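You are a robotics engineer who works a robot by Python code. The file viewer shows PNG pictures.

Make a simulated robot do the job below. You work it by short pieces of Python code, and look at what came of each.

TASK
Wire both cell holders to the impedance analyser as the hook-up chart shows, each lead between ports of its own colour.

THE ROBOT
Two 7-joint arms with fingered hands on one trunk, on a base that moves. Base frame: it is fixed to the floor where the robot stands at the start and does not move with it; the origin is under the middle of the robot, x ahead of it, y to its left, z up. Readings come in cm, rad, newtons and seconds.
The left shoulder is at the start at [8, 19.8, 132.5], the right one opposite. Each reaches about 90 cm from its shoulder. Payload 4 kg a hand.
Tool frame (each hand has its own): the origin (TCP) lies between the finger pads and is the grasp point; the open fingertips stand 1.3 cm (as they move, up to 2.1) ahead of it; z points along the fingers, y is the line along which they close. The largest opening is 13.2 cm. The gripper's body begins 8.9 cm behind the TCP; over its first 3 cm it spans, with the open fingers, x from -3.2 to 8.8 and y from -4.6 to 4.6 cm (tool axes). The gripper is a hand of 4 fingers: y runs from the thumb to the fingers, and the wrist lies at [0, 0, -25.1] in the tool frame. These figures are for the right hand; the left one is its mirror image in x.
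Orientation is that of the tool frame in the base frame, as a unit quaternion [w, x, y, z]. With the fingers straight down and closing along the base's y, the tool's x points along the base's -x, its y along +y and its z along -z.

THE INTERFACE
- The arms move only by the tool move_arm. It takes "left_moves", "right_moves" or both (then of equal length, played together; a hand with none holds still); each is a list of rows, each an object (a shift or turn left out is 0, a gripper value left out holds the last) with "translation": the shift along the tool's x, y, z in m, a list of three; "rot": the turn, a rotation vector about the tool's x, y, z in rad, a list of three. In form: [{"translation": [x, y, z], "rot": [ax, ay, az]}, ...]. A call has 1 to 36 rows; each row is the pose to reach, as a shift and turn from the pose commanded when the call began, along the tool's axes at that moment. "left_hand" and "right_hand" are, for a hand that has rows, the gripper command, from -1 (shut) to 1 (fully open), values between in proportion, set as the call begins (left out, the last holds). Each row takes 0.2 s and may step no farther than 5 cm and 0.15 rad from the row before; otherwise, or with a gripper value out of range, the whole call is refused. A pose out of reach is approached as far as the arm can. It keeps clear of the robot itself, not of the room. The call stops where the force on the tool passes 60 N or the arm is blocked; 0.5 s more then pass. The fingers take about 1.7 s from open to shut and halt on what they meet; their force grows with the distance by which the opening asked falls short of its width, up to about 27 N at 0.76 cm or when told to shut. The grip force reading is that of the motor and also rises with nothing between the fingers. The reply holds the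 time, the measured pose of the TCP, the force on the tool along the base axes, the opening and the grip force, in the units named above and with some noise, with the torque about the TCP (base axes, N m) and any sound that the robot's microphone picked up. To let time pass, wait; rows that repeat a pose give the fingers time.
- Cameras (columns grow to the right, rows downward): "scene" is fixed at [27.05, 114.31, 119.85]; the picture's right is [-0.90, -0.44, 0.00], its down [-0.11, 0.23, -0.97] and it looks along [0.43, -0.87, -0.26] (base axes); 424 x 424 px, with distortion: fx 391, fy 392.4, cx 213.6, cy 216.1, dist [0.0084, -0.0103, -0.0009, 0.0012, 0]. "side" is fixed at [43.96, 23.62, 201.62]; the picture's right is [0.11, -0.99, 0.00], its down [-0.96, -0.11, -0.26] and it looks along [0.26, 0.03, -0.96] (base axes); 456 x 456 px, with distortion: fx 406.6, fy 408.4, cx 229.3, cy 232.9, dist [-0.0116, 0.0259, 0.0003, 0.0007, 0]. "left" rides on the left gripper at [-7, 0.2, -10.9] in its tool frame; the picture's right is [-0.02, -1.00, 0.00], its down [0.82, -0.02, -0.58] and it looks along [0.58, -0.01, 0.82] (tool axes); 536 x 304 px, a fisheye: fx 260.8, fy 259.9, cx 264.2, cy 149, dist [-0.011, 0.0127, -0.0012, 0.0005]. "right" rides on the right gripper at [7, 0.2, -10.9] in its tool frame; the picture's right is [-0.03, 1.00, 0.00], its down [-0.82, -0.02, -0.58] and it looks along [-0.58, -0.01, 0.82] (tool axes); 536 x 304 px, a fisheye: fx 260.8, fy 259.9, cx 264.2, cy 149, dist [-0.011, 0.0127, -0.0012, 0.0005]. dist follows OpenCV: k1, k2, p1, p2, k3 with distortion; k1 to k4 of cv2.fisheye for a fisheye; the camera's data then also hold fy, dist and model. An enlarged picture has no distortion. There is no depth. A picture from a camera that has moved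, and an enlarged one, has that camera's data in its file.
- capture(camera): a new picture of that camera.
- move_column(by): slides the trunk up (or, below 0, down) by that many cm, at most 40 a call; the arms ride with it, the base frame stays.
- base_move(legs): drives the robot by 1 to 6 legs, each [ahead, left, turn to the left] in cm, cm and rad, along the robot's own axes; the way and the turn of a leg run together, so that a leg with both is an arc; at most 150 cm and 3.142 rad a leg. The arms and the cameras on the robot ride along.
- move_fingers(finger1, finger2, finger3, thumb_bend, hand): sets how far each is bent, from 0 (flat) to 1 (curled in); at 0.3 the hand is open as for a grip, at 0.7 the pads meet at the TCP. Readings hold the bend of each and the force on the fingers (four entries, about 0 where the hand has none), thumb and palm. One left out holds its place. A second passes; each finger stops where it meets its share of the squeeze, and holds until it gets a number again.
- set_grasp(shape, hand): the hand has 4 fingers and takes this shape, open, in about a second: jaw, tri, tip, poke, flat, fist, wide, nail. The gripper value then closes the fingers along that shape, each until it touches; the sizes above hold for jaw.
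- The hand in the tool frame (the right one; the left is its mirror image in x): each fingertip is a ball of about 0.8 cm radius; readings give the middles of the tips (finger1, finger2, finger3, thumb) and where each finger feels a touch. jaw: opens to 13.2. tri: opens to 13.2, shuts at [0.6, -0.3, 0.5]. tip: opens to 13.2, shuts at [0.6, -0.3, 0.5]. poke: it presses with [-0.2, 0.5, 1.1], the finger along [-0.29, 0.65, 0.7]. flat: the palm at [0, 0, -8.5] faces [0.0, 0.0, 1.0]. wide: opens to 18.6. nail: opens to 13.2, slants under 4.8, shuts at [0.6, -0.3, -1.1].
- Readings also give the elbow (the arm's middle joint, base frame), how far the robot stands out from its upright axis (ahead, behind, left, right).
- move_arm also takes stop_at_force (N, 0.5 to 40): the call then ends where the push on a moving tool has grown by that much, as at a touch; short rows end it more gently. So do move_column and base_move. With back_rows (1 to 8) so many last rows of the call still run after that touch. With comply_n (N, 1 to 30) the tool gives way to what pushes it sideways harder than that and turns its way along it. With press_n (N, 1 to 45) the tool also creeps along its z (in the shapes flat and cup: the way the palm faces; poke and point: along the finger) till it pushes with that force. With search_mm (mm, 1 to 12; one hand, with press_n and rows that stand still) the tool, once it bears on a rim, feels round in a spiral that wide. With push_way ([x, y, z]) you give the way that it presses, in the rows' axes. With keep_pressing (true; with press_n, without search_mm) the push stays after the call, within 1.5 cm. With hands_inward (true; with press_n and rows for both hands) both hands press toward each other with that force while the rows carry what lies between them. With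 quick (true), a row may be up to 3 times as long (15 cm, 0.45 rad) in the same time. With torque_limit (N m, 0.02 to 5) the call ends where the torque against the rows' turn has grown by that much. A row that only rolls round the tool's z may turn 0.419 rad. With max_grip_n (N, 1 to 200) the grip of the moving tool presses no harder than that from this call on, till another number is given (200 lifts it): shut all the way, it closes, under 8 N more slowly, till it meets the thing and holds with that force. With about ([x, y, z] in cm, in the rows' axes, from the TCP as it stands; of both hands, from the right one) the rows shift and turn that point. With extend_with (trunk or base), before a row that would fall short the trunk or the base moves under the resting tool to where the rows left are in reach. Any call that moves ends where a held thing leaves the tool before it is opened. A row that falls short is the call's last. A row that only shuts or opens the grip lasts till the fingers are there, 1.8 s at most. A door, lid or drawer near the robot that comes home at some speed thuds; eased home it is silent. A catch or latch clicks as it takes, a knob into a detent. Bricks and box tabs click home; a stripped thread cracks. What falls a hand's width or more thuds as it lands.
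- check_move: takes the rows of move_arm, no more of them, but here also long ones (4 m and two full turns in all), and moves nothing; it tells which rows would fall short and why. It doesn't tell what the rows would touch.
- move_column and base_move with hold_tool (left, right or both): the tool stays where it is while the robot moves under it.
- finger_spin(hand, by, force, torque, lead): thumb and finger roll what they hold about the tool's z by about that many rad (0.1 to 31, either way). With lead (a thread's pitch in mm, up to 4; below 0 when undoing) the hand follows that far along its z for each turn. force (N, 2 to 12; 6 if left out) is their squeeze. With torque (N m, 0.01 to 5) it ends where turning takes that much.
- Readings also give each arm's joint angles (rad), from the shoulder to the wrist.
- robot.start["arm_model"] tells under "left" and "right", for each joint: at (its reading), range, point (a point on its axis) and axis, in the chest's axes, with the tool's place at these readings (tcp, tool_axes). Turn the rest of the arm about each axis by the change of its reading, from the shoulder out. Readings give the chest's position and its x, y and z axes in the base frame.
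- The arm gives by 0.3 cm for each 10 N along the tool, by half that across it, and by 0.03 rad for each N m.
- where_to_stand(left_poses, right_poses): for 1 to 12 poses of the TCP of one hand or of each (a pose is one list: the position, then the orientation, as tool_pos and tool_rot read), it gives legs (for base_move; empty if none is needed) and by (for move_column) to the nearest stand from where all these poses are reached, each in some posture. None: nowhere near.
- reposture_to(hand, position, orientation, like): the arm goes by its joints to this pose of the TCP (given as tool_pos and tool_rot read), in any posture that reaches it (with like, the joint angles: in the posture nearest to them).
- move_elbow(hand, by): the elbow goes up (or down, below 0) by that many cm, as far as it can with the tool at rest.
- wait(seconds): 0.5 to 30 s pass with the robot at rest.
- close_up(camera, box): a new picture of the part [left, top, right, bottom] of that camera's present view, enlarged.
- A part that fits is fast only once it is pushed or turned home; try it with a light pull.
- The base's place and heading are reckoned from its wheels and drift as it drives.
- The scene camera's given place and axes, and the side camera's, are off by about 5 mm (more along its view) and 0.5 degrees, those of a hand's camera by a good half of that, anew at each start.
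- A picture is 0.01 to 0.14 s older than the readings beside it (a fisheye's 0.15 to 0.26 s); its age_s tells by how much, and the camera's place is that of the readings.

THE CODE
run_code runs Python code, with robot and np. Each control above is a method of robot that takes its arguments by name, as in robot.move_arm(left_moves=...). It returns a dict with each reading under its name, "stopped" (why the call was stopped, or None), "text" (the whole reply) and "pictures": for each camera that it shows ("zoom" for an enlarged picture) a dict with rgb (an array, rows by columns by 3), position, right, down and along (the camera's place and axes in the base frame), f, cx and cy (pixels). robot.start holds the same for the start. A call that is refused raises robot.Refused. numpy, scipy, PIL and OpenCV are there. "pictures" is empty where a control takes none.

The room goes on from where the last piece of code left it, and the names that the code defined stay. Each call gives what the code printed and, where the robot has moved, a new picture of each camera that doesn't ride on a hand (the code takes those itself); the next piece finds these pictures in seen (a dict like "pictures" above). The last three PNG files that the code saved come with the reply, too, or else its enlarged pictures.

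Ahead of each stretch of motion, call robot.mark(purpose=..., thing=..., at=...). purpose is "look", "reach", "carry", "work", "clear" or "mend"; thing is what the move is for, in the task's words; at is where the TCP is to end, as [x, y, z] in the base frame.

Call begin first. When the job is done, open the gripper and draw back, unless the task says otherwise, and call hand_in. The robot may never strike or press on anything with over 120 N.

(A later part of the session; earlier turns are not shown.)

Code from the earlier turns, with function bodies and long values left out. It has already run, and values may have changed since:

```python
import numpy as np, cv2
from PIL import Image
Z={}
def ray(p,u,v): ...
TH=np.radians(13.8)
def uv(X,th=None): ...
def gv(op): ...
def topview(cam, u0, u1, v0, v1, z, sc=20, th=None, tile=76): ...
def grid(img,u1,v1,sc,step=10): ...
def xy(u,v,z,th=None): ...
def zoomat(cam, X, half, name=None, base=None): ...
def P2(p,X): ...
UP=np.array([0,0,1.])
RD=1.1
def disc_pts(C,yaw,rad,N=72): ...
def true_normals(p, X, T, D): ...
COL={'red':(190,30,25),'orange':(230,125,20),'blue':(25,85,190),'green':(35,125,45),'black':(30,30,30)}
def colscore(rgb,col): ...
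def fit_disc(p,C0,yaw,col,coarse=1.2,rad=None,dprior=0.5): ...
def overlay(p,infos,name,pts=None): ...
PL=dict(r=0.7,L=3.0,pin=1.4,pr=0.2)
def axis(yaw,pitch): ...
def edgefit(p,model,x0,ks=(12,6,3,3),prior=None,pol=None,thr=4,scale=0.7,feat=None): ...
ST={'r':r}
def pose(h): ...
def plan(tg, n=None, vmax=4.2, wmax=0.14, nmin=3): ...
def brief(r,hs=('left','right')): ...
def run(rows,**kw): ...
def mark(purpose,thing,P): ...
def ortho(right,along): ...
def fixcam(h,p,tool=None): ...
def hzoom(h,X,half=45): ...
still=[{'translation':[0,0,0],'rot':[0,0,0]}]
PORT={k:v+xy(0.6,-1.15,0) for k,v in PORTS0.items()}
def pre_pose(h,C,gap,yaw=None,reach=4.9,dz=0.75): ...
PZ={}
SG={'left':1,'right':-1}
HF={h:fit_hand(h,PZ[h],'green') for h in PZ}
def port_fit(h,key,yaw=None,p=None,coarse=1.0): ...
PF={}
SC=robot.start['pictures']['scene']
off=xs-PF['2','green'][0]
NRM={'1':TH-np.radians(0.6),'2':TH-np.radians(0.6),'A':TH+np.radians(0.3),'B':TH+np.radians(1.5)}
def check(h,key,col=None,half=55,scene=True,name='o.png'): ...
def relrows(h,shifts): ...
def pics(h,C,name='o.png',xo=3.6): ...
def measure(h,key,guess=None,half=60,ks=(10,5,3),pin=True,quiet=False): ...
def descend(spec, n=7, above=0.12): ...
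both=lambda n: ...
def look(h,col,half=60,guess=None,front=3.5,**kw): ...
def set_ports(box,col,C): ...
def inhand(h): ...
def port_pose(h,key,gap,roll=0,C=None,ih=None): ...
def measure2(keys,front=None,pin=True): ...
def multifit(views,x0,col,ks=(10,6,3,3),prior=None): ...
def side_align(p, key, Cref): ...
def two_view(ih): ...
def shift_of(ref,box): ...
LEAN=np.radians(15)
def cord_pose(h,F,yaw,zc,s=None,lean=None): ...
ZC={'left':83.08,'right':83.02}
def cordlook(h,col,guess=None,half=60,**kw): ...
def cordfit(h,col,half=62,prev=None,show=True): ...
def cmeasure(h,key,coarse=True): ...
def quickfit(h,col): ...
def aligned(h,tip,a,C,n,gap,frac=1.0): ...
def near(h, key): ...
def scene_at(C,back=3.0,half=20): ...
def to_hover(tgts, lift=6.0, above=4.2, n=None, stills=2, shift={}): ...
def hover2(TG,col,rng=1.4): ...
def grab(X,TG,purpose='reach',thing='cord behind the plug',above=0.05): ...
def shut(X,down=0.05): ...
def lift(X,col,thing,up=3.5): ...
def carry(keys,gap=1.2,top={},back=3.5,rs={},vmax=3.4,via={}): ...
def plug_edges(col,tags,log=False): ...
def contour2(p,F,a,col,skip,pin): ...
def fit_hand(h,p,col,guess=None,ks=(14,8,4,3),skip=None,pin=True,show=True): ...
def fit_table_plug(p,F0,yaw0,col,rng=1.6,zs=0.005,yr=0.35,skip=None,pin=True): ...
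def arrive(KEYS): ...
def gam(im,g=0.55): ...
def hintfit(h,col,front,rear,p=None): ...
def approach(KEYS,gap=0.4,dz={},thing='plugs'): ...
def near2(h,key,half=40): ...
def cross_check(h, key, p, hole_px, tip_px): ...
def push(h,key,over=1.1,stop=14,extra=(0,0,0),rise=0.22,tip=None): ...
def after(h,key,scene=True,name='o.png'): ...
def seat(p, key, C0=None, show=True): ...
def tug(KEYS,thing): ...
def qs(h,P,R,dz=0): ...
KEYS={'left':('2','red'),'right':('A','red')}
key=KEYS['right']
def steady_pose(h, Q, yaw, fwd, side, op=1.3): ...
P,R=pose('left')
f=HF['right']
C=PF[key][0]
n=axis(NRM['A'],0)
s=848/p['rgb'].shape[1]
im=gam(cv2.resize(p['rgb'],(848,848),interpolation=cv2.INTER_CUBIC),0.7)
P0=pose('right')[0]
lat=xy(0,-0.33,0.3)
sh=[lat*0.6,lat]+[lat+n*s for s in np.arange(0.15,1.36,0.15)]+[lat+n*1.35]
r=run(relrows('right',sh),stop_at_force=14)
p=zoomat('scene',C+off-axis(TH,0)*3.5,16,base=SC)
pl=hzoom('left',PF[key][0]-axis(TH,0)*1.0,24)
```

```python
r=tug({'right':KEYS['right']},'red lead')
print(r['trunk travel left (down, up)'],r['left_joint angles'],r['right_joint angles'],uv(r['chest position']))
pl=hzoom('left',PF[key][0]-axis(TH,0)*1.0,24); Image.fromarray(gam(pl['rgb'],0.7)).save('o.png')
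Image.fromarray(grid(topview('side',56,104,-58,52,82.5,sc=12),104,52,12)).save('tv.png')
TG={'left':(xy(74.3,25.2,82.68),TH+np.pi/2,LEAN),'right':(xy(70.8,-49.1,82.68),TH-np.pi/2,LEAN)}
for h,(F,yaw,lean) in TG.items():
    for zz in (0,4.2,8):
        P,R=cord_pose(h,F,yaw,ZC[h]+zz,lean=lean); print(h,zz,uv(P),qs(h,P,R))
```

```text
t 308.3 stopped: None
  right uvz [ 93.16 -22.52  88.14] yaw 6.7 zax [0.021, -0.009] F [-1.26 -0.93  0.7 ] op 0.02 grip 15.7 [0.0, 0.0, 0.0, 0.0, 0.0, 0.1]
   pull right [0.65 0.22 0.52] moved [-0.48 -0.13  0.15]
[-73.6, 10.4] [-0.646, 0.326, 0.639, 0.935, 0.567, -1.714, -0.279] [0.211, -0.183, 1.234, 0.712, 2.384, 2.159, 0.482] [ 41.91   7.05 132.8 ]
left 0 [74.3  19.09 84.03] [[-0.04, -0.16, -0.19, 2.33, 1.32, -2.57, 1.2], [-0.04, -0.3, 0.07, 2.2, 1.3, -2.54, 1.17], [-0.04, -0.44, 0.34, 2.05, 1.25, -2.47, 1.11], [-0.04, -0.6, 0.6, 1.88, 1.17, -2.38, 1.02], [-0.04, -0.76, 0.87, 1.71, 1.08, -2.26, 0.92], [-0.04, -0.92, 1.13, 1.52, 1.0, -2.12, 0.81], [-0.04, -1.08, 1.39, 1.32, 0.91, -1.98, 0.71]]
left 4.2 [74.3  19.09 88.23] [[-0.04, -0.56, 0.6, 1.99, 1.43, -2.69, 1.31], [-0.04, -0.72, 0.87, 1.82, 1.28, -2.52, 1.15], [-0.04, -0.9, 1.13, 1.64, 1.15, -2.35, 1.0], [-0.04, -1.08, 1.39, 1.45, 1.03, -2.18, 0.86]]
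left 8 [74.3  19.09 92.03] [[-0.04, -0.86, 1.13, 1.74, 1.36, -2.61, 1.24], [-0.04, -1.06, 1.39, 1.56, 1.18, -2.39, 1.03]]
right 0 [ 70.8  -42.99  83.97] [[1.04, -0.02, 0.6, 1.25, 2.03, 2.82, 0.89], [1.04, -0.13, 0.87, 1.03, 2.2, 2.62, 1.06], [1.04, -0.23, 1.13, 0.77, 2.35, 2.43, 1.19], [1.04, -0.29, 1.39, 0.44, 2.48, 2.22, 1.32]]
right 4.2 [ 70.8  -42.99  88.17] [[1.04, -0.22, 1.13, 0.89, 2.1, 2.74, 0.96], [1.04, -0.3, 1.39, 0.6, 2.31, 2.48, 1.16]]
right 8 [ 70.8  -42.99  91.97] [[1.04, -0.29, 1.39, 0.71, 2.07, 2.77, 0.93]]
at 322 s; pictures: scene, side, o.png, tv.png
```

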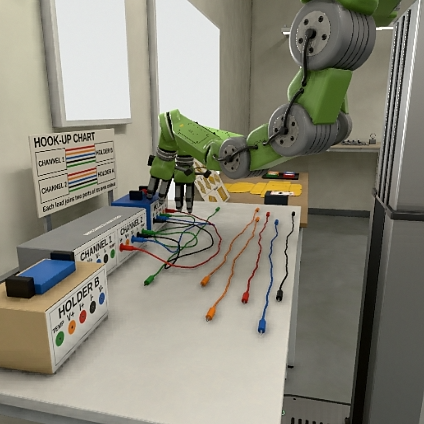

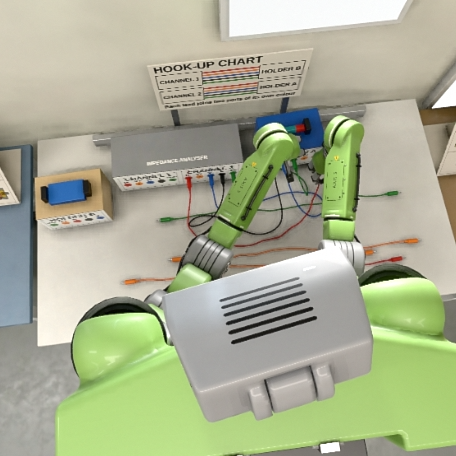

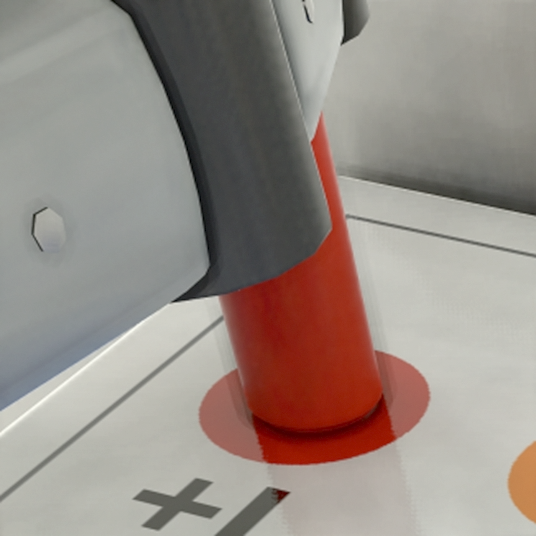

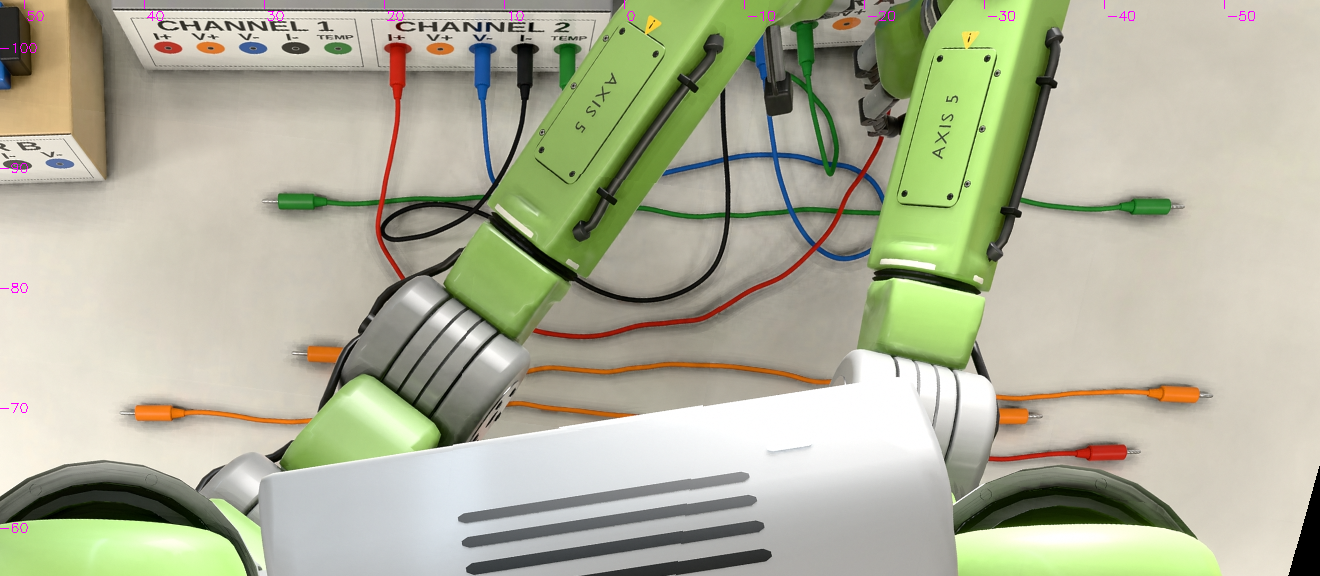

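```python
def gate(rows,show=True):
    c=robot.check_move(**rows)['text']; ok='every row is in reach' in c
    if show or not ok: print(len(list(rows.values())[0]),[l for l in c.split('\n') if 'fingertips' not in l])
    return ok
def showplan(k=2):
    for h,v in ST['plan'].items(): print(h,np.array([uv(p) for p,_ in v])[::k].round(1).tolist())
tg={}
h='left'; F,yaw,lean=TG[h]; P,R=cord_pose(h,F,yaw,ZC[h]+4.2,lean=lean); a=uv(pose(h)[0]); b=uv(P)
tg[h]=dict(P=P,R=R,via=[xy(a[0]-0.7,a[1]+0.3,a[2]+3.5),xy(90,0,95),xy(b[0]+3,b[1]-3,b[2]+1.5)],rs=(0.1,0.95))
h='right'; F,yaw,lean=TG[h]; P,R=cord_pose(h,F,yaw,ZC[h]+4.2,lean=lean); a=uv(pose(h)[0]); b=uv(P)
tg[h]=dict(P=P,R=R,via=[xy(a[0]-0.3,a[1],a[2]+5.5),xy(86,-31,92),xy(b[0]+2,b[1]+2,b[2]+1.5)],rs=(0.2,0.95))
rows=plan(tg); rows={k:still*2+v for k,v in rows.items()}; ok=gate(rows); showplan()
```

```text
25 ['every row is in reach']
left [[99.1, -12.2, 94.4], [98.5, -11.7, 95.6], [96.6, -9.4, 96.7], [93.9, -5.5, 96.2], [91.0, -1.5, 95.2], [88.0, 2.4, 94.1], [85.0, 6.3, 92.9], [82.0, 10.2, 91.7], [78.9, 13.9, 90.4], [76.3, 17.0, 89.2], [74.8, 18.6, 88.5], [74.3, 19.1, 88.2]]
right [[93.1, -22.5, 88.4], [93.0, -22.6, 89.5], [92.2, -23.4, 91.8], [89.9, -26.1, 92.9], [87.3, -29.1, 92.3], [84.4, -31.9, 91.8], [81.3, -34.5, 91.2], [78.2, -36.9, 90.6], [75.0, -39.4, 89.9], [72.5, -41.5, 89.1], [71.2, -42.6, 88.4], [70.8, -43.0, 88.2]]
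at 324 s; pictures: scene, side
```

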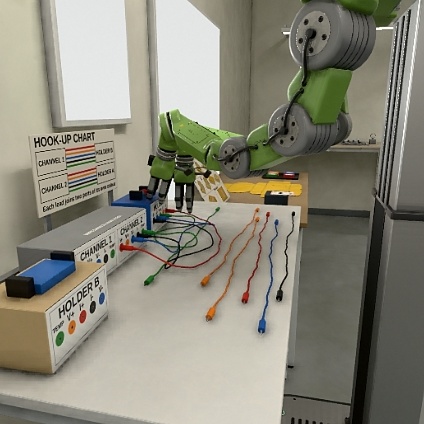

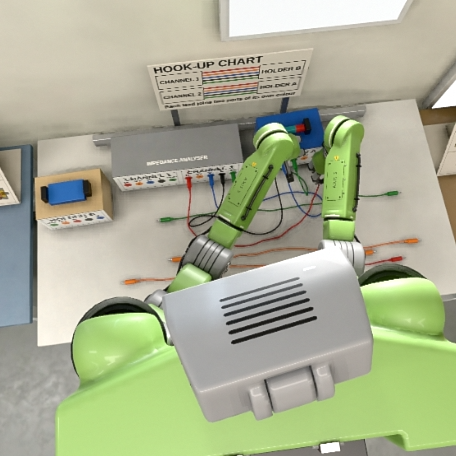

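```python
R0=pose('left')[1]; up=R0.T@UP/100
rows['left_moves']=[dict(translation=[float(a) for a in np.array(w['translation'])+up*(0.4 if i==0 else 0.7)],rot=w['rot']) for i,w in enumerate(rows['left_moves'])]
assert gate(rows)
mark('reach','orange lead',tg['left']['P']); r=run(rows,left_hand=gv(1.3),right_hand=gv(1.3))
X=hover2(TG,'orange'); print(r['left_joint angles'],r['right_joint angles'],r['trunk travel left (down, up)'])
```

```text
25 ['every row is in reach']
t 332.4 stopped: None
  left uvz [74.25 19.46 88.24] yaw 90.1 zax [-0.014, -0.258] F [-0.17 -0.68 -0.1 ] op 1.22 grip 0.1 [0.1, 0.0, 0.0, 0.0, 0.0, 0.1]
  right uvz [ 71.03 -43.09  88.15] yaw -90.2 zax [0.007, 0.262] F [-0.63 -0.46 -0.4 ] op 1.29 grip 0.1 [0.0, 0.0, 0.0, 0.2, 0.0, 0.0]
left plug front [74.35 25.01 82.68] yaw 87.4 inl 1.0
right plug front [ 70.74 -48.93  82.74] yaw -92.8 inl 0.97
[-0.028, -0.983, 1.262, 1.557, 1.121, -2.313, 0.955] [1.044, -0.26, 1.283, 0.726, 2.229, 2.594, 1.075] [-73.6, 10.4]
at 332 s; pictures: scene, side, o.png
```

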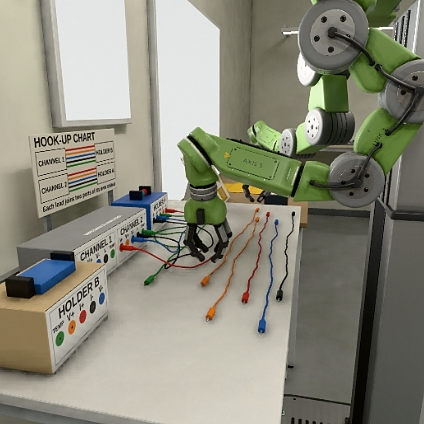

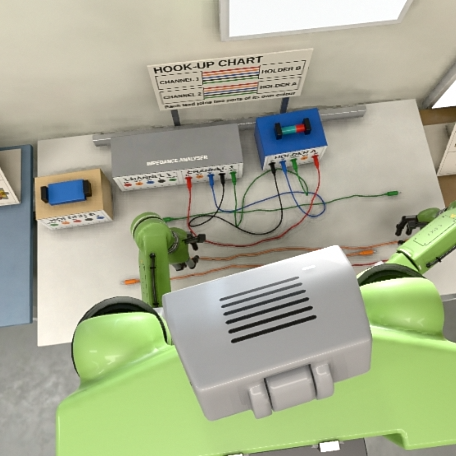

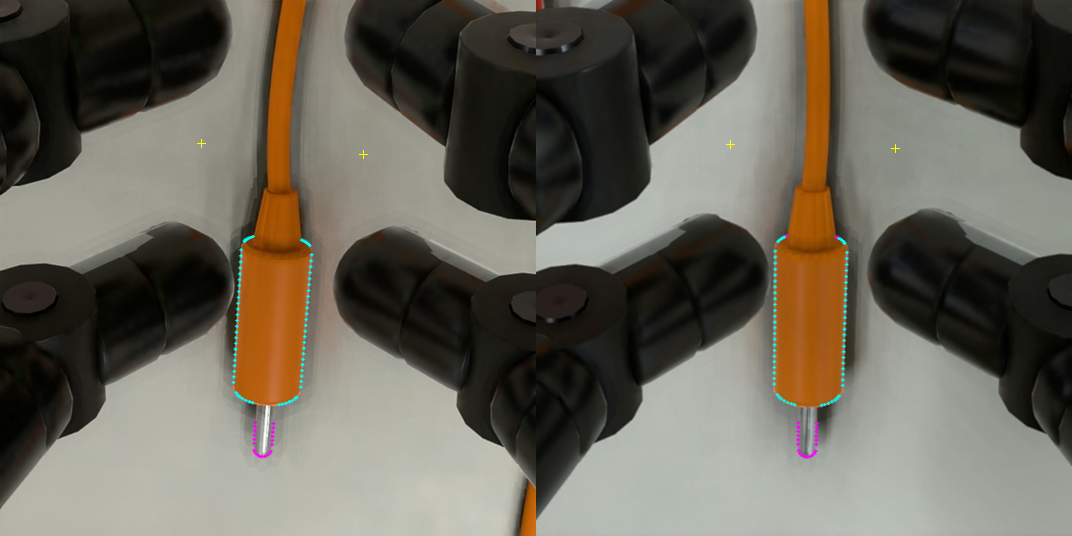

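```python
r=grab(X,TG,thing='orange lead'); r=shut(X)
def gripview(hs,name='g.png'):
    ims=[]
    for h in hs:
        P,R=pose(h); ims.append(gam(hzoom(h,P+R@np.array([4.0*SG[h],0,1.0]),60)['rgb'],0.8))
    Image.fromarray(np.hstack(ims)).save(name)
gripview(X)
```

```text
t 334.9 stopped: None
  left uvz [74.02 18.84 83.97] yaw 87.6 zax [-0.007, -0.258] F [ 0.58  0.68 -1.2 ] op 1.22 grip 0.1 [0.1, 0.2, 0.2, 0.0, 0.0, 0.1]
  right uvz [ 71.07 -42.81  84.1 ] yaw -92.5 zax [0.009, 0.25] F [ 0.17 -0.97  3.3 ] op 1.28 grip 0.0 [0.0, 1.8, 1.1, 0.0, 0.1, 0.0]
t 335.8 stopped: None
  left uvz [74.07 18.66 83.9 ] yaw 87.5 zax [-0.008, -0.257] F [ 0.78 -0.6   2.1 ] op 1.22 grip 0.0 [0.0, 1.3, 1.2, 0.0, 0.0, 0.1]
  right uvz [ 71.07 -42.82  84.12] yaw -92.5 zax [0.009, 0.25] F [-0.15  0.24  4.6 ] op 1.23 grip 0.0 [0.0, 2.1, 2.7, 0.1, 0.0, 0.0]
   tip centre z 82.95 [None, [2.25, 1.29, 1.4], [2.34, -1.3, 1.37], None]
   tip centre z 83.19 [None, [-2.27, 1.24, 1.43], [-2.36, -1.36, 1.49], None]
t 337.3 stopped: None
  left uvz [74.02 18.66 83.92] yaw 87.5 zax [-0.005, -0.254] F [-0.7  -0.34  4.4 ] op 0.0 grip 15.9 [0.0, 0.1, 5.5, 0.0, 0.0, 0.0]
  right uvz [ 71.08 -42.84  84.14] yaw -92.5 zax [0.01, 0.248] F [0.63 0.88 6.3 ] op 0.0 grip 16.3 [0.0, 7.2, 1.8, 0.1, 0.0, 0.1]
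   [[-1.77, 0.63, 0.73], [1.78, 0.42, 0.52], [1.79, -0.48, 0.63], [-1.87, -0.32, 0.55]] [None, None, [2.17, -0.34, 1.13], None]
   [[1.8, 0.71, 0.72], [-1.77, 0.53, 0.62], [-1.77, -0.78, 0.51], [1.78, -0.31, 0.61]] [None, [-2.29, 0.4, 1.09], [-2.36, -0.33, 0.68], None]
at 340 s; pictures: scene, side, g.png
```

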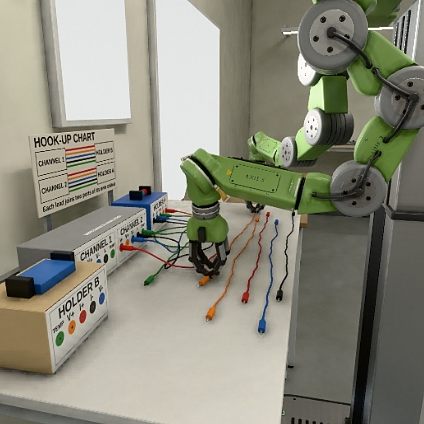

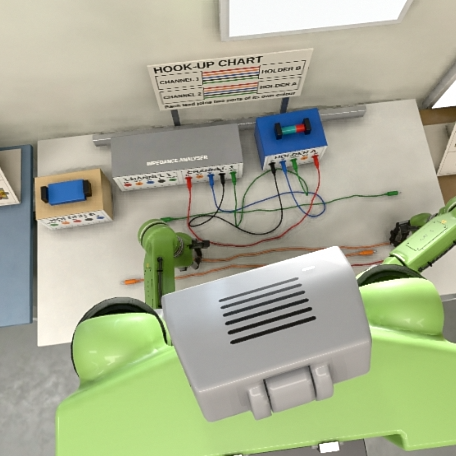

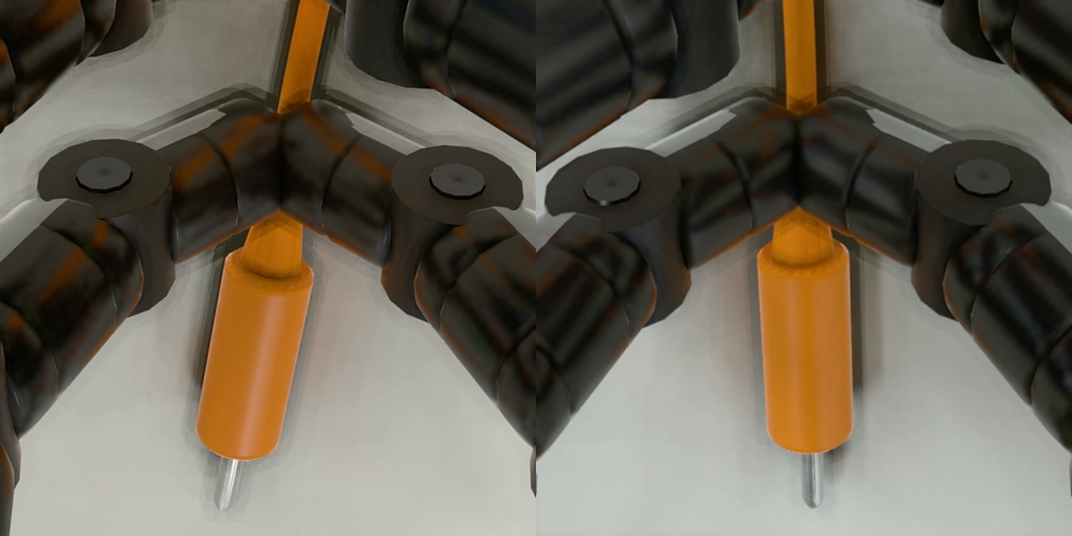

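```python
r=lift(X,'orange','orange lead')
KEYS={'left':('2','orange'),'right':('A','orange')}
set_ports('2','red',xy(97.87,17.34,86.9))
print({k:uv(PORT[k]) for k in KEYS.values()})
rows,tg=carry(KEYS,top={'left':93,'right':93.5})
for h in tg: print(h,uv(tg[h]['P']),np.round(uv(tg[h]['R'][:,2]),2))
```

```text
t 341.9 stopped: None
  left uvz [74.08 18.19 87.37] yaw 87.5 zax [-0.006, -0.26] F [ 0.12 -0.34 -0.1 ] op 0.0 grip 16.7 [0.1, 0.0, 0.1, 0.1, 0.0, 0.1]
  right uvz [ 70.96 -42.31  87.29] yaw -92.5 zax [0.008, 0.254] F [0.68 0.25 0.1 ] op 0.0 grip 15.8 [0.0, 3.1, 3.1, 0.1, 0.1, 0.0]
left in hand: front [6.35, 0.61, 0.01] yaw 10.3 pitch 9.5 z at pinch 0.77 inl 1.0 | world yaw 77.4 pitch -5.3 tip [75.26 25.66 85.58]
right in hand: front [6.31, -0.09, 0.18] yaw 0.5 pitch 8.9 z at pinch 0.89 inl 0.97 | world yaw -92.0 pitch -5.8 tip [ 70.55 -49.75  85.37]
{('2', 'orange'): array([97.83, 13.94, 86.9 ]), ('A', 'orange'): array([ 99.82, -18.56,  86.86])}
25 ['every row is in reach']
left [[74.1, 18.1, 87.7], [74.3, 17.8, 89.4], [75.7, 16.8, 92.1], [78.8, 15.5, 93.0], [82.1, 14.5, 92.8], [85.4, 13.8, 91.8], [88.0, 13.6, 89.8], [88.8, 13.5, 88.3]]
right [[71.0, -42.2, 87.9], [71.5, -40.8, 90.5], [73.9, -36.1, 92.9], [76.8, -30.7, 93.5], [79.9, -25.4, 93.4], [83.8, -20.6, 92.9], [88.8, -19.0, 90.9], [90.8, -18.9, 88.6]]
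left [88.95 13.52 87.97] [-0.17 -0.01 -0.99]
right [ 91.02 -18.89  88.02] [-0.16 -0.01 -0.99]
at 345 s; pictures: scene, side, o.png
```

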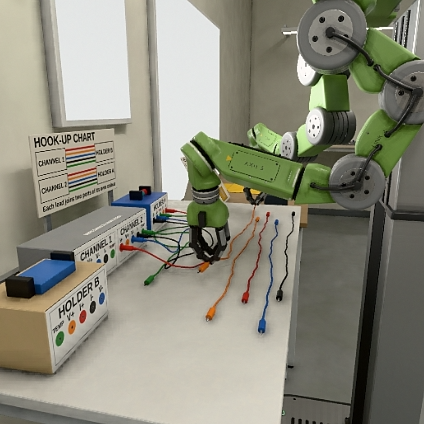

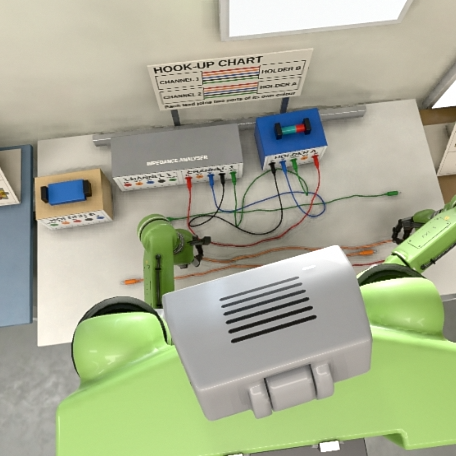

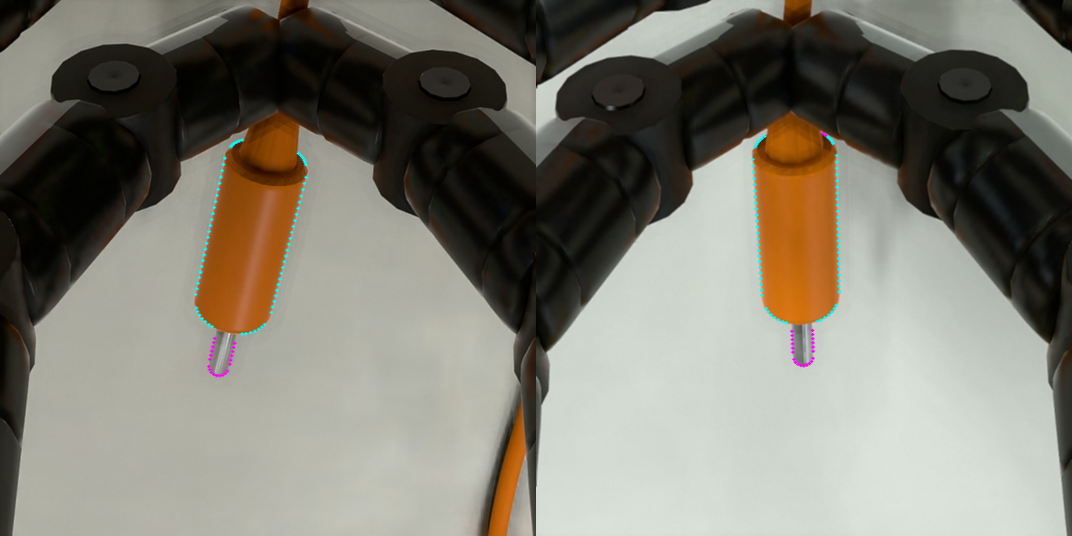

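```python
def ih_guess(h,pitch):
    x=HF[h]['x']; L_=(x[0]-1.8)/np.cos(x[3])/np.cos(x[4]); yw=x[3]*0.7; s=SG[h]
    a=np.array([s*np.cos(yw)*np.cos(pitch),np.sin(yw)*np.cos(pitch),-np.sin(pitch)]); q=np.array([1.8*s,x[1]-np.tan(x[3])*(x[0]-1.8),0.98])
    return q+a*(L_+PL['pin']),a
def carry2(keys,gap=1.3,top={},back=3.5,rs={},vmax=3.4,via={},pitch=-3):
    tg={}
    for h,key in keys.items():
        P0,_=pose(h); P,R=port_pose(h,key,gap,ih=ih_guess(h,np.radians(pitch))); a=uv(P0); b=uv(P); d=np.sign(b[1]-a[1]); zt=top.get(h,b[2]+6)
        v=via.get(h) or [xy(a[0],a[1]+d*1.0,zt),xy(min(b[0]-back,a[0]*0.4+b[0]*0.6),b[1]-d*0.5,zt),xy(b[0]-0.8,b[1],b[2]+2.5)]
        tg[h]=dict(P=P,R=R,via=v,rs=rs.get(h,(0.05,0.78)))
    rows=plan(tg,vmax=vmax,wmax=0.13); ok=gate(rows); showplan(3)
    for h in tg: print(h,'->',uv(tg[h]['P']),np.round(uv(tg[h]['R'][:,2]),2))
    return rows,tg,ok
rows,tg,ok=carry2(KEYS,top={'left':93,'right':93.5}); assert ok
mark('carry','orange lead',tg['left']['P']); r=run(rows); arrive(KEYS)
```

```text
25 ['every row is in reach']
left [[74.1, 18.2, 87.5], [74.1, 17.9, 88.6], [74.9, 17.2, 91.3], [77.6, 15.9, 92.9], [80.9, 14.8, 92.9], [84.2, 14.0, 92.2], [87.1, 13.7, 90.4], [88.4, 13.6, 88.4], [88.6, 13.6, 87.8]]
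right [[71.0, -42.3, 87.5], [71.2, -41.6, 89.4], [72.9, -37.9, 92.4], [75.7, -32.5, 93.4], [78.7, -27.1, 93.5], [82.2, -22.1, 93.1], [87.0, -19.1, 91.5], [90.2, -18.9, 88.9], [90.7, -18.9, 87.7]]
left -> [88.62 13.59 87.79] [ 0.05  0.   -1.  ]
right -> [ 90.71 -18.92  87.74] [ 0.05  0.   -1.  ]
t 353.1 stopped: None
  left uvz [88.7  13.51 87.63] yaw 6.5 zax [0.051, 0.007] F [-0.17  0.97 -0.7 ] op 0.0 grip 16.1 [0.0, 0.1, 0.0, 0.0, 0.1, 0.0]
  right uvz [ 90.83 -18.88  87.86] yaw 2.5 zax [0.055, 0.007] F [ 0.14  0.17 -0.4 ] op 0.0 grip 15.7 [0.1, 0.0, 5.6, 0.0, 0.0, 0.0]
left in hand: front [6.43, 0.11, 0.16] yaw 2.8 pitch 8.0 z at pinch 0.81 inl 0.92 | world yaw 3.7 pitch 10.9 tip [96.49 14.22 88.07]
   port [97.92 13.88 86.83] inl 0.85 hole-tip [ 1.44 -0.34 -1.24]
right in hand: front [6.32, -0.26, 0.54] yaw 0.1 pitch 3.8 z at pinch 0.85 inl 0.78 | world yaw 2.6 pitch 7.0 tip [ 98.57 -18.79  87.84]
   port [ 99.9  -18.65  86.86] inl 0.81 hole-tip [ 1.34  0.15 -0.97]
at 358 s; pictures: scene, side, o.png
```

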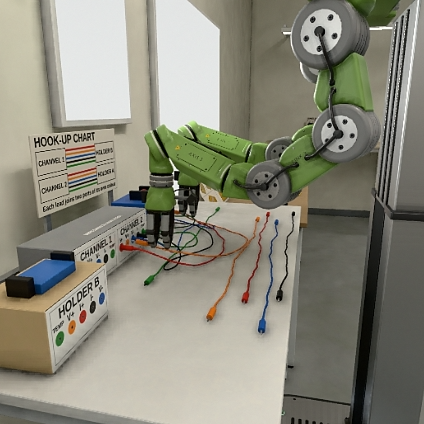

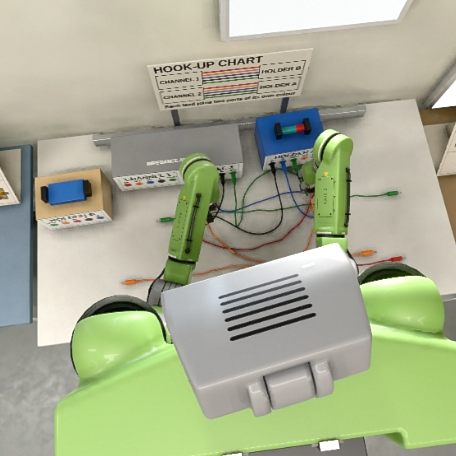

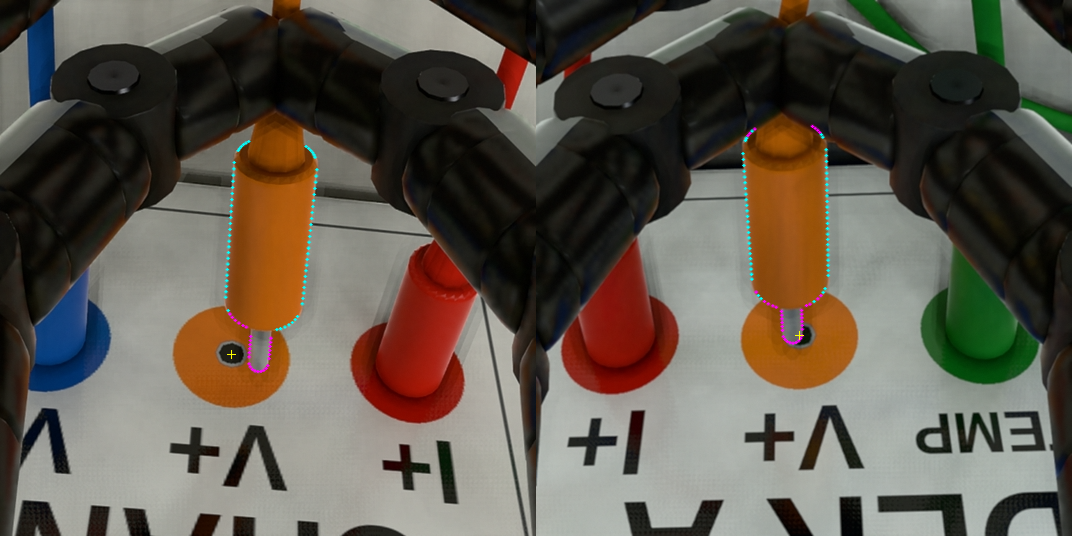

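```python
Image.fromarray(np.hstack([gam(scene_at(PF[k][0],3.0,16),0.7) for k in KEYS.values()])).save('o.png')
```

```text
at 360 s; pictures: o.png
```

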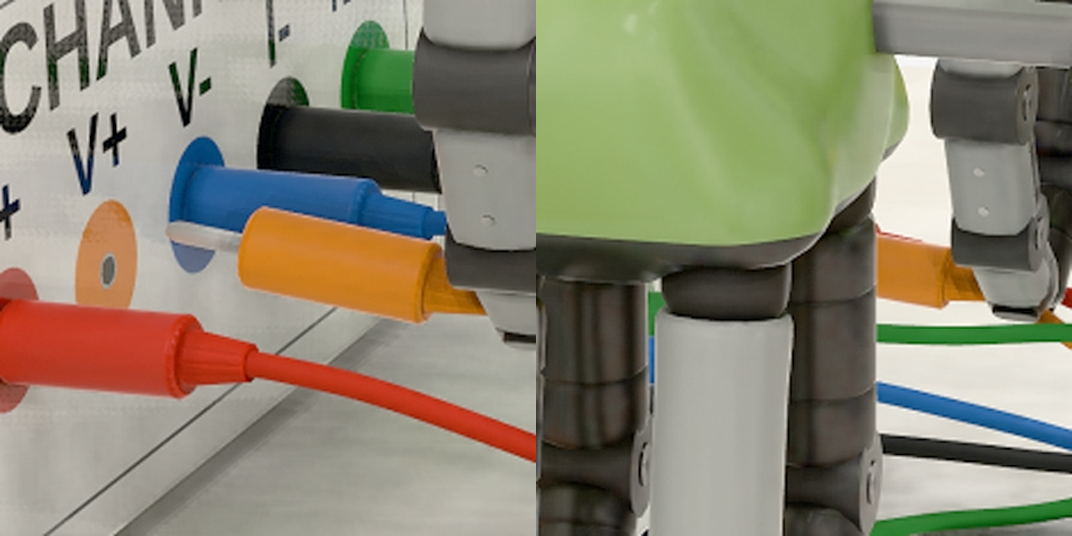

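```python
def jointfit(views,x0,ks=(12,6,3,3),prior=None,thr=4,scale=0.7):
    # views: list of (picture, model, feat, weight)
    x=np.array(x0,float); n=len(x)
    for k in ks:
        D=[]
        for p,model,feat,wt in views:
            X,Xo,w=model(x); pts=P2(p,X); nrm=P2(p,Xo)-pts; nrm/=np.linalg.norm(nrm,axis=1,keepdims=True)
            o,st=feat(p,pts,nrm,k,None); D.append((p,model,pts+o[:,None]*nrm,nrm,(st>thr)*w*wt,w))
        err=lambda y: np.concatenate([np.sum((P2(p,m(y)[0])-t)*nr,1) for p,m,t,nr,_,_ in D]); ok=np.concatenate([d[4] for d in D])
        for it in range(5):
            e=err(x); J=np.stack([(err(x+1e-4*np.eye(n)[i])-e)/1e-4 for i in range(n)],1)
            ww=ok/np.sqrt(1+(e/max(scale,k/2/1.5**it))**2); A=J*ww[:,None]; b=e*ww
            if prior is not None:
                e0=prior(x); A=np.vstack([A,np.stack([(prior(x+1e-4*np.eye(n)[i])-e0)/1e-4 for i in range(n)],1)]); b=np.r_[b,e0]
            x=x-np.linalg.solve(A.T@A+1e-3*np.eye(n),A.T@b)
    infos=[]
    for p,m,t,nr,o,w in D:
        pts=P2(p,m(x)[0]); e=np.sum((pts-t)*nr,1); infos.append(dict(pts=pts,ok=o,e=e,inl=round(float(np.mean(((np.abs(e)<1.2)&(o>0))[w>0])),2)))
    return x,infos
def side2(h,key,half=16,apply=True,p2=None,hole_px=None):
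    # hand camera + a side view (scene by default); the side view is anchored on the port's disc
    C=PF[key][0]; col=key[1]; n=axis(NRM[key[0]],0); f=HF[h]; p1=PZ[h]
    if p2 is None: p2=zoomat('scene',C+off-n*2.6,half,base=SC); p2=dict(p2,position=p2['position']-off)
    if hole_px is None:
        d=C-p2['position']; d/=np.linalg.norm(d)
        Cs,i0=fit_disc(p2,C,NRM[key[0]],col,coarse=0,dprior=30) if False else edgefit(p2,lambda y:(lambda X,_,w,dd:(X,true_normals(p2,X,np.cross(n,dd),dd),w))(*disc_pts(y,NRM[key[0]],RD)),C,ks=(24,12,6,3),pol=np.array([200,200,200.])-np.array(COL[col]),prior=lambda y:np.array([(y-C)@d/0.01]))
        e=C-Cs
    else: o,d=ray(p2,*hole_px); e=(C-o)-d*((C-o)@d); i0=None
    p2=dict(p2,position=p2['position']+e)
    P,R=p1['tool']; s=SG[h]
    def fa(x): return P+R@np.array([s*x[0],x[1],x[2]]),R@np.array([s*np.cos(x[3])*np.cos(x[4]),np.sin(x[3])*np.cos(x[4]),-np.sin(x[4])])
    # start: slide along the hand camera's ray to the best match in the side view
    g0=f['x'].copy(); best=None; cam=R.T@(p1['position']-P)*np.array([s,1,1]); S_=colscore(p2['rgb'],col) if col!='black' else None
    views=[]
    cands=[]
    for dl in (-0.5,0,0.5):
        g=g0.copy(); w=(g[:3]-cam)/np.linalg.norm(g[:3]-cam); g[:3]+=w*dl; g[4]-=dl*0.8/4.5
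        views=[(p,(lambda x,p=p,pin=pin:contour2(p,*fa(x),col,None,pin)[:3]),plug_edges(col,contour2(p,*fa(g),col,None,pin)[3]),1.0) for p,pin in ((p1,False),(p2,False))]
        x,inf=jointfit(views,g,ks=(18,10,5,3,3)); cands.append((inf[0]['inl']+inf[1]['inl'],x,inf))
    _,x,inf=max(cands,key=lambda c:c[0]); F,a=fa(x); tip=F+PL['pin']*a
    print(h,'2 views: front',np.round(x[:3],2).tolist(),'z at pinch %.2f'%(x[2]+np.tan(x[4])*(x[0]-1.8)),'inl',[i['inl'] for i in inf],i0 and i0['inl'],'| yaw %.1f pitch %.1f'%(np.degrees(np.arctan2(a[1],a[0])-NRM[key[0]]),np.degrees(np.arcsin(a[2]))),'hole-tip',uv(C-tip),'anchor',uv(e))
    if apply: HF[h]=dict(inf[0],x=x,F=F,a=a,tip=tip)
    im2=overlay(dict(p2,rgb=gam(p2['rgb'],0.7)),[inf[1]]+([i0] if i0 else []),None,pts=[P2(p2,C),P2(p2,tip)])
    return np.hstack([overlay(dict(p1,rgb=gam(p1['rgb'],0.7)),[inf[0]],None,pts=[P2(p1,C),P2(p1,tip)]),cv2.resize(im2,(536,536),interpolation=cv2.INTER_CUBIC)])
Image.fromarray(side2('left',KEYS['left'])).save('o.png')
```

```text
left 2 views: front [6.62, 0.09, 0.44] z at pinch 0.98 inl [0.64, 0.51] 0.68 | yaw 4.7 pitch 9.2 hole-tip [ 1.23 -0.39 -0.92] anchor [ 0.04 -0.    0.06]
at 362 s; pictures: o.png
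```

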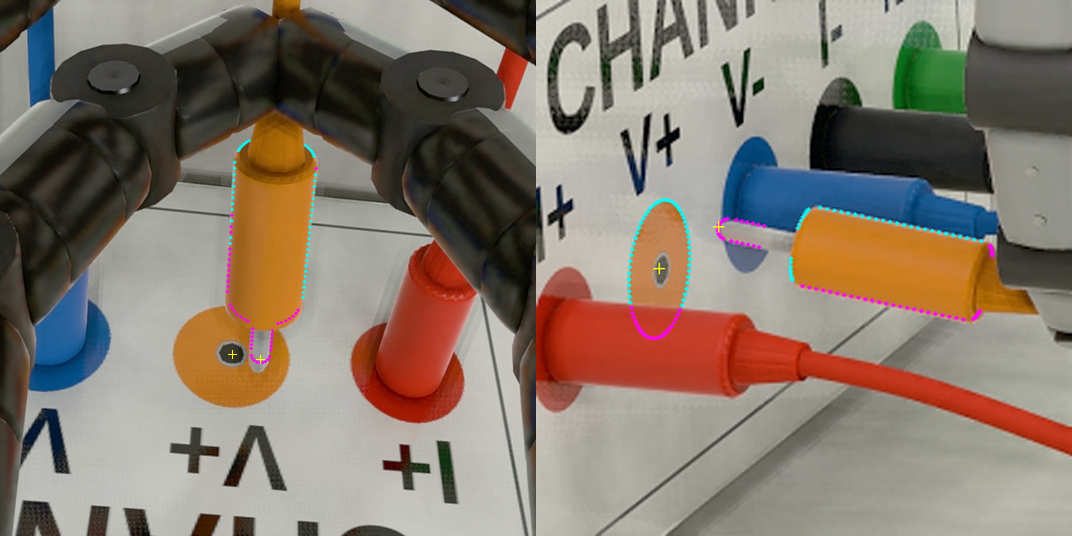

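```python
r=approach(KEYS,0.5,thing='orange lead')
im=[near2(h,k) for h,k in KEYS.items()]; Image.fromarray(np.hstack(im)).save('o.png')
Image.fromarray(side2('left',KEYS['left'],apply=False)).save('s.png')
```

```text
t 364.0 stopped: None
  left uvz [89.42 13.98 88.01] yaw 1.9 zax [-0.111, 0.014] F [ 0.61 -0.87  0.6 ] op 0.0 grip 16.3 [0.1, 0.1, 0.1, 0.0, 0.1, 0.0]
  right uvz [ 91.58 -18.7   87.74] yaw 3.0 zax [-0.067, -0.008] F [ 0.68 -0.17  0.  ] op 0.0 grip 16.2 [0.0, 0.0, 5.6, 0.0, 0.0, 0.0]
left front [6.41, 0.12, 0.35] yaw 3.1 pitch 4.9 inl 0.97 0.99 | world yaw -0.6 pitch -1.5 port [97.9  14.   86.71] hole-tip [ 0.74 -0.05 -0.21]
right front [6.25, -0.23, 0.51] yaw 0.2 pitch 3.1 inl 0.85 0.94 | world yaw 0.1 pitch -0.8 port [ 99.77 -18.6   86.79] hole-tip [ 0.57 -0.08 -0.  ]
left 2 views: front [6.67, 0.09, 0.66] z at pinch 1.08 inl [0.38, 0.66] 0.67 | yaw 0.0 pitch -1.4 hole-tip [ 0.51 -0.11  0.13] anchor [ 0.04  0.05 -0.08]
at 367 s; pictures: scene, side, o.png, s.png
```

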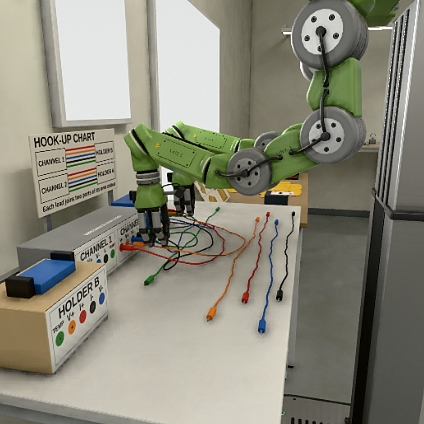

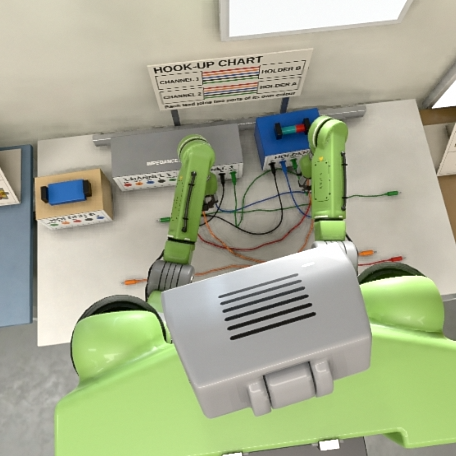

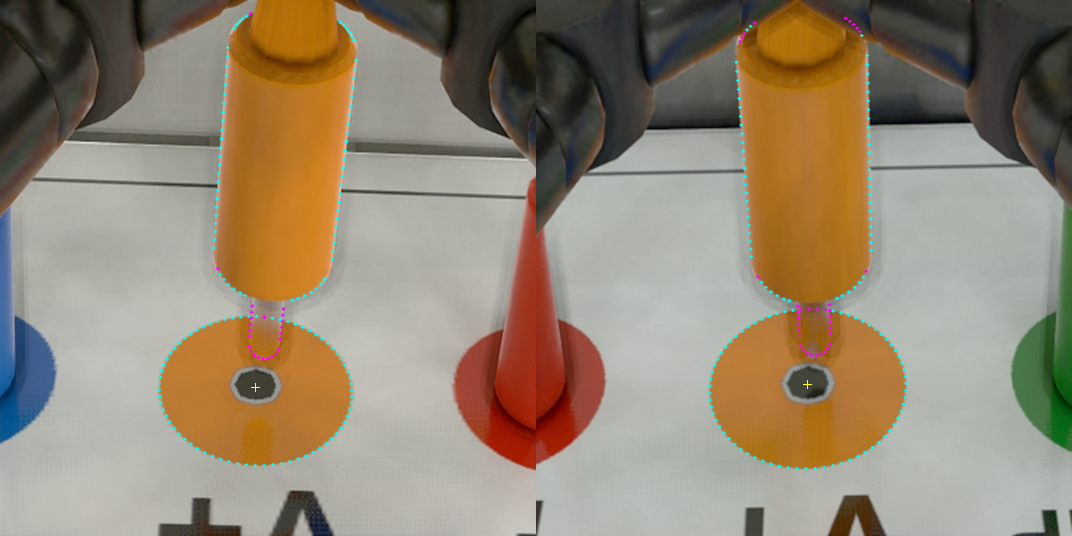

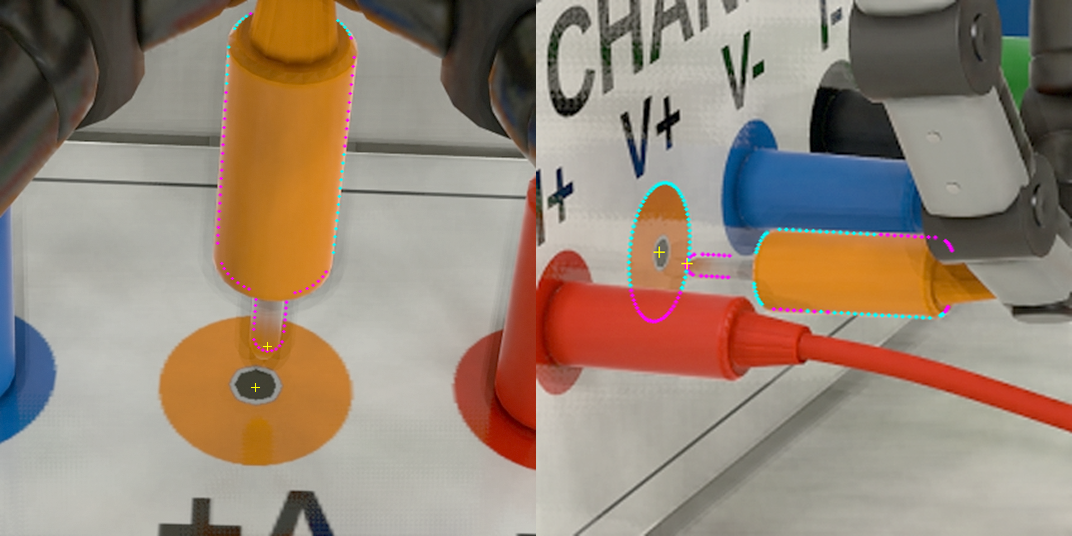

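```python
def side2(h,key,half=16,p2=None,hole_px=None,front_px=None):
    # side view (scene by default): height, gap and pitch of the plug against its port; v and yaw stay those of the hand camera
    C=PF[key][0]; col=key[1]; n=axis(NRM[key[0]],0); f=HF[h]; t=np.cross(UP,n)
    if p2 is None: p2=zoomat('scene',C+off-n*2.6,half,base=SC); p2=dict(p2,position=p2['position']-off)
    if hole_px is None:
        d=C-p2['position']; d/=np.linalg.norm(d)
        Cs,i0=edgefit(p2,lambda y:(lambda X,_,w,dd:(X,true_normals(p2,X,np.cross(n,dd),dd),w))(*disc_pts(y,NRM[key[0]],RD)),C,ks=(24,12,6,3),pol=np.array([200,200,200.])-np.array(COL[col]),prior=lambda y:np.array([(y-C)@d/0.01])); e=C-Cs
    else: o,d=ray(p2,*hole_px); e=(C-o)-d*((C-o)@d); i0=None
    p2=dict(p2,position=p2['position']+e); yaw=np.arctan2(f['a'][1],f['a'][0])
    def fa(x): return f['F']+n*x[0]+UP*x[1],axis(yaw,0)*np.cos(x[2])+UP*np.sin(x[2])
    cands=[]
    starts=[np.array([-dl*0.7,dl,np.arcsin(f['a'][2])+dp]) for dl in (-0.35,0,0.35) for dp in (0,0.08)]
    for g in starts:
        tags=contour2(p2,*fa(g),col,None,False)[3]
        x,inf=edgefit(p2,lambda x:contour2(p2,*fa(x),col,None,False)[:3],g,ks=(16,8,4,3),feat=plug_edges(col,tags)); cands.append((inf['inl'],x,inf))
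    _,x,inf=max(cands,key=lambda c:c[0]); F,a=fa(x); tip=F+PL['pin']*a
    print(h,'side view: inl',inf['inl'],i0 and i0['inl'],'| pitch %.1f'%np.degrees(x[2]),'hole-tip',uv(C-tip),'anchor',uv(e)); SV[h]=dict(F=F,a=a,tip=tip,pitch=x[2])
    im2=overlay(dict(p2,rgb=gam(p2['rgb'],0.7)),[inf]+([i0] if i0 else []),None,pts=[P2(p2,C),P2(p2,tip)])
    return cv2.resize(im2,(536,536),interpolation=cv2.INTER_CUBIC)
SV={}
key=KEYS['left']; im=side2('left',key); Image.fromarray(im).save('s.png')
d=uv(PF[key][0]-SV['left']['tip']); assert abs(d[2]-0.13)<0.12 and abs(d[0]-0.5)<0.2
mark('work','orange lead',pose('left')[0]+axis(TH,0)*2.0)
r=push('left',key,over=1.3,stop=17,tip=SV['left']['tip'],rise=0.22+5*np.sin(SV['left']['pitch'])); after('left',key)
```

```text
left side view: inl 0.77 0.67 | pitch -2.7 hole-tip [ 0.5  -0.05  0.21] anchor [ 0.04  0.05 -0.08]
t 373.6 stopped: stopped in row 20 (left hand): the force on the tool changed by as much as was asked; the commanded pose now lies on the row's line, as far along as the tool got
  left uvz [91.62 13.75 88.11] yaw 1.9 zax [-0.127, 0.013] F [-8.71 -0.23  0.2 ] op 0.0 grip 15.9 [0.0, 0.1, 0.0, 0.1, 0.0, 0.0]
  >> heard: snap
  >> stopped in row 20 (left hand): the force on the tool changed by as much as was asked; the commanded pose now lies on the row's line, as far along as the tool got
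   moved [ 2.21 -0.23  0.1 ] of 3.21 rows 22
at 375 s; pictures: scene, side, s.png, o.png
```

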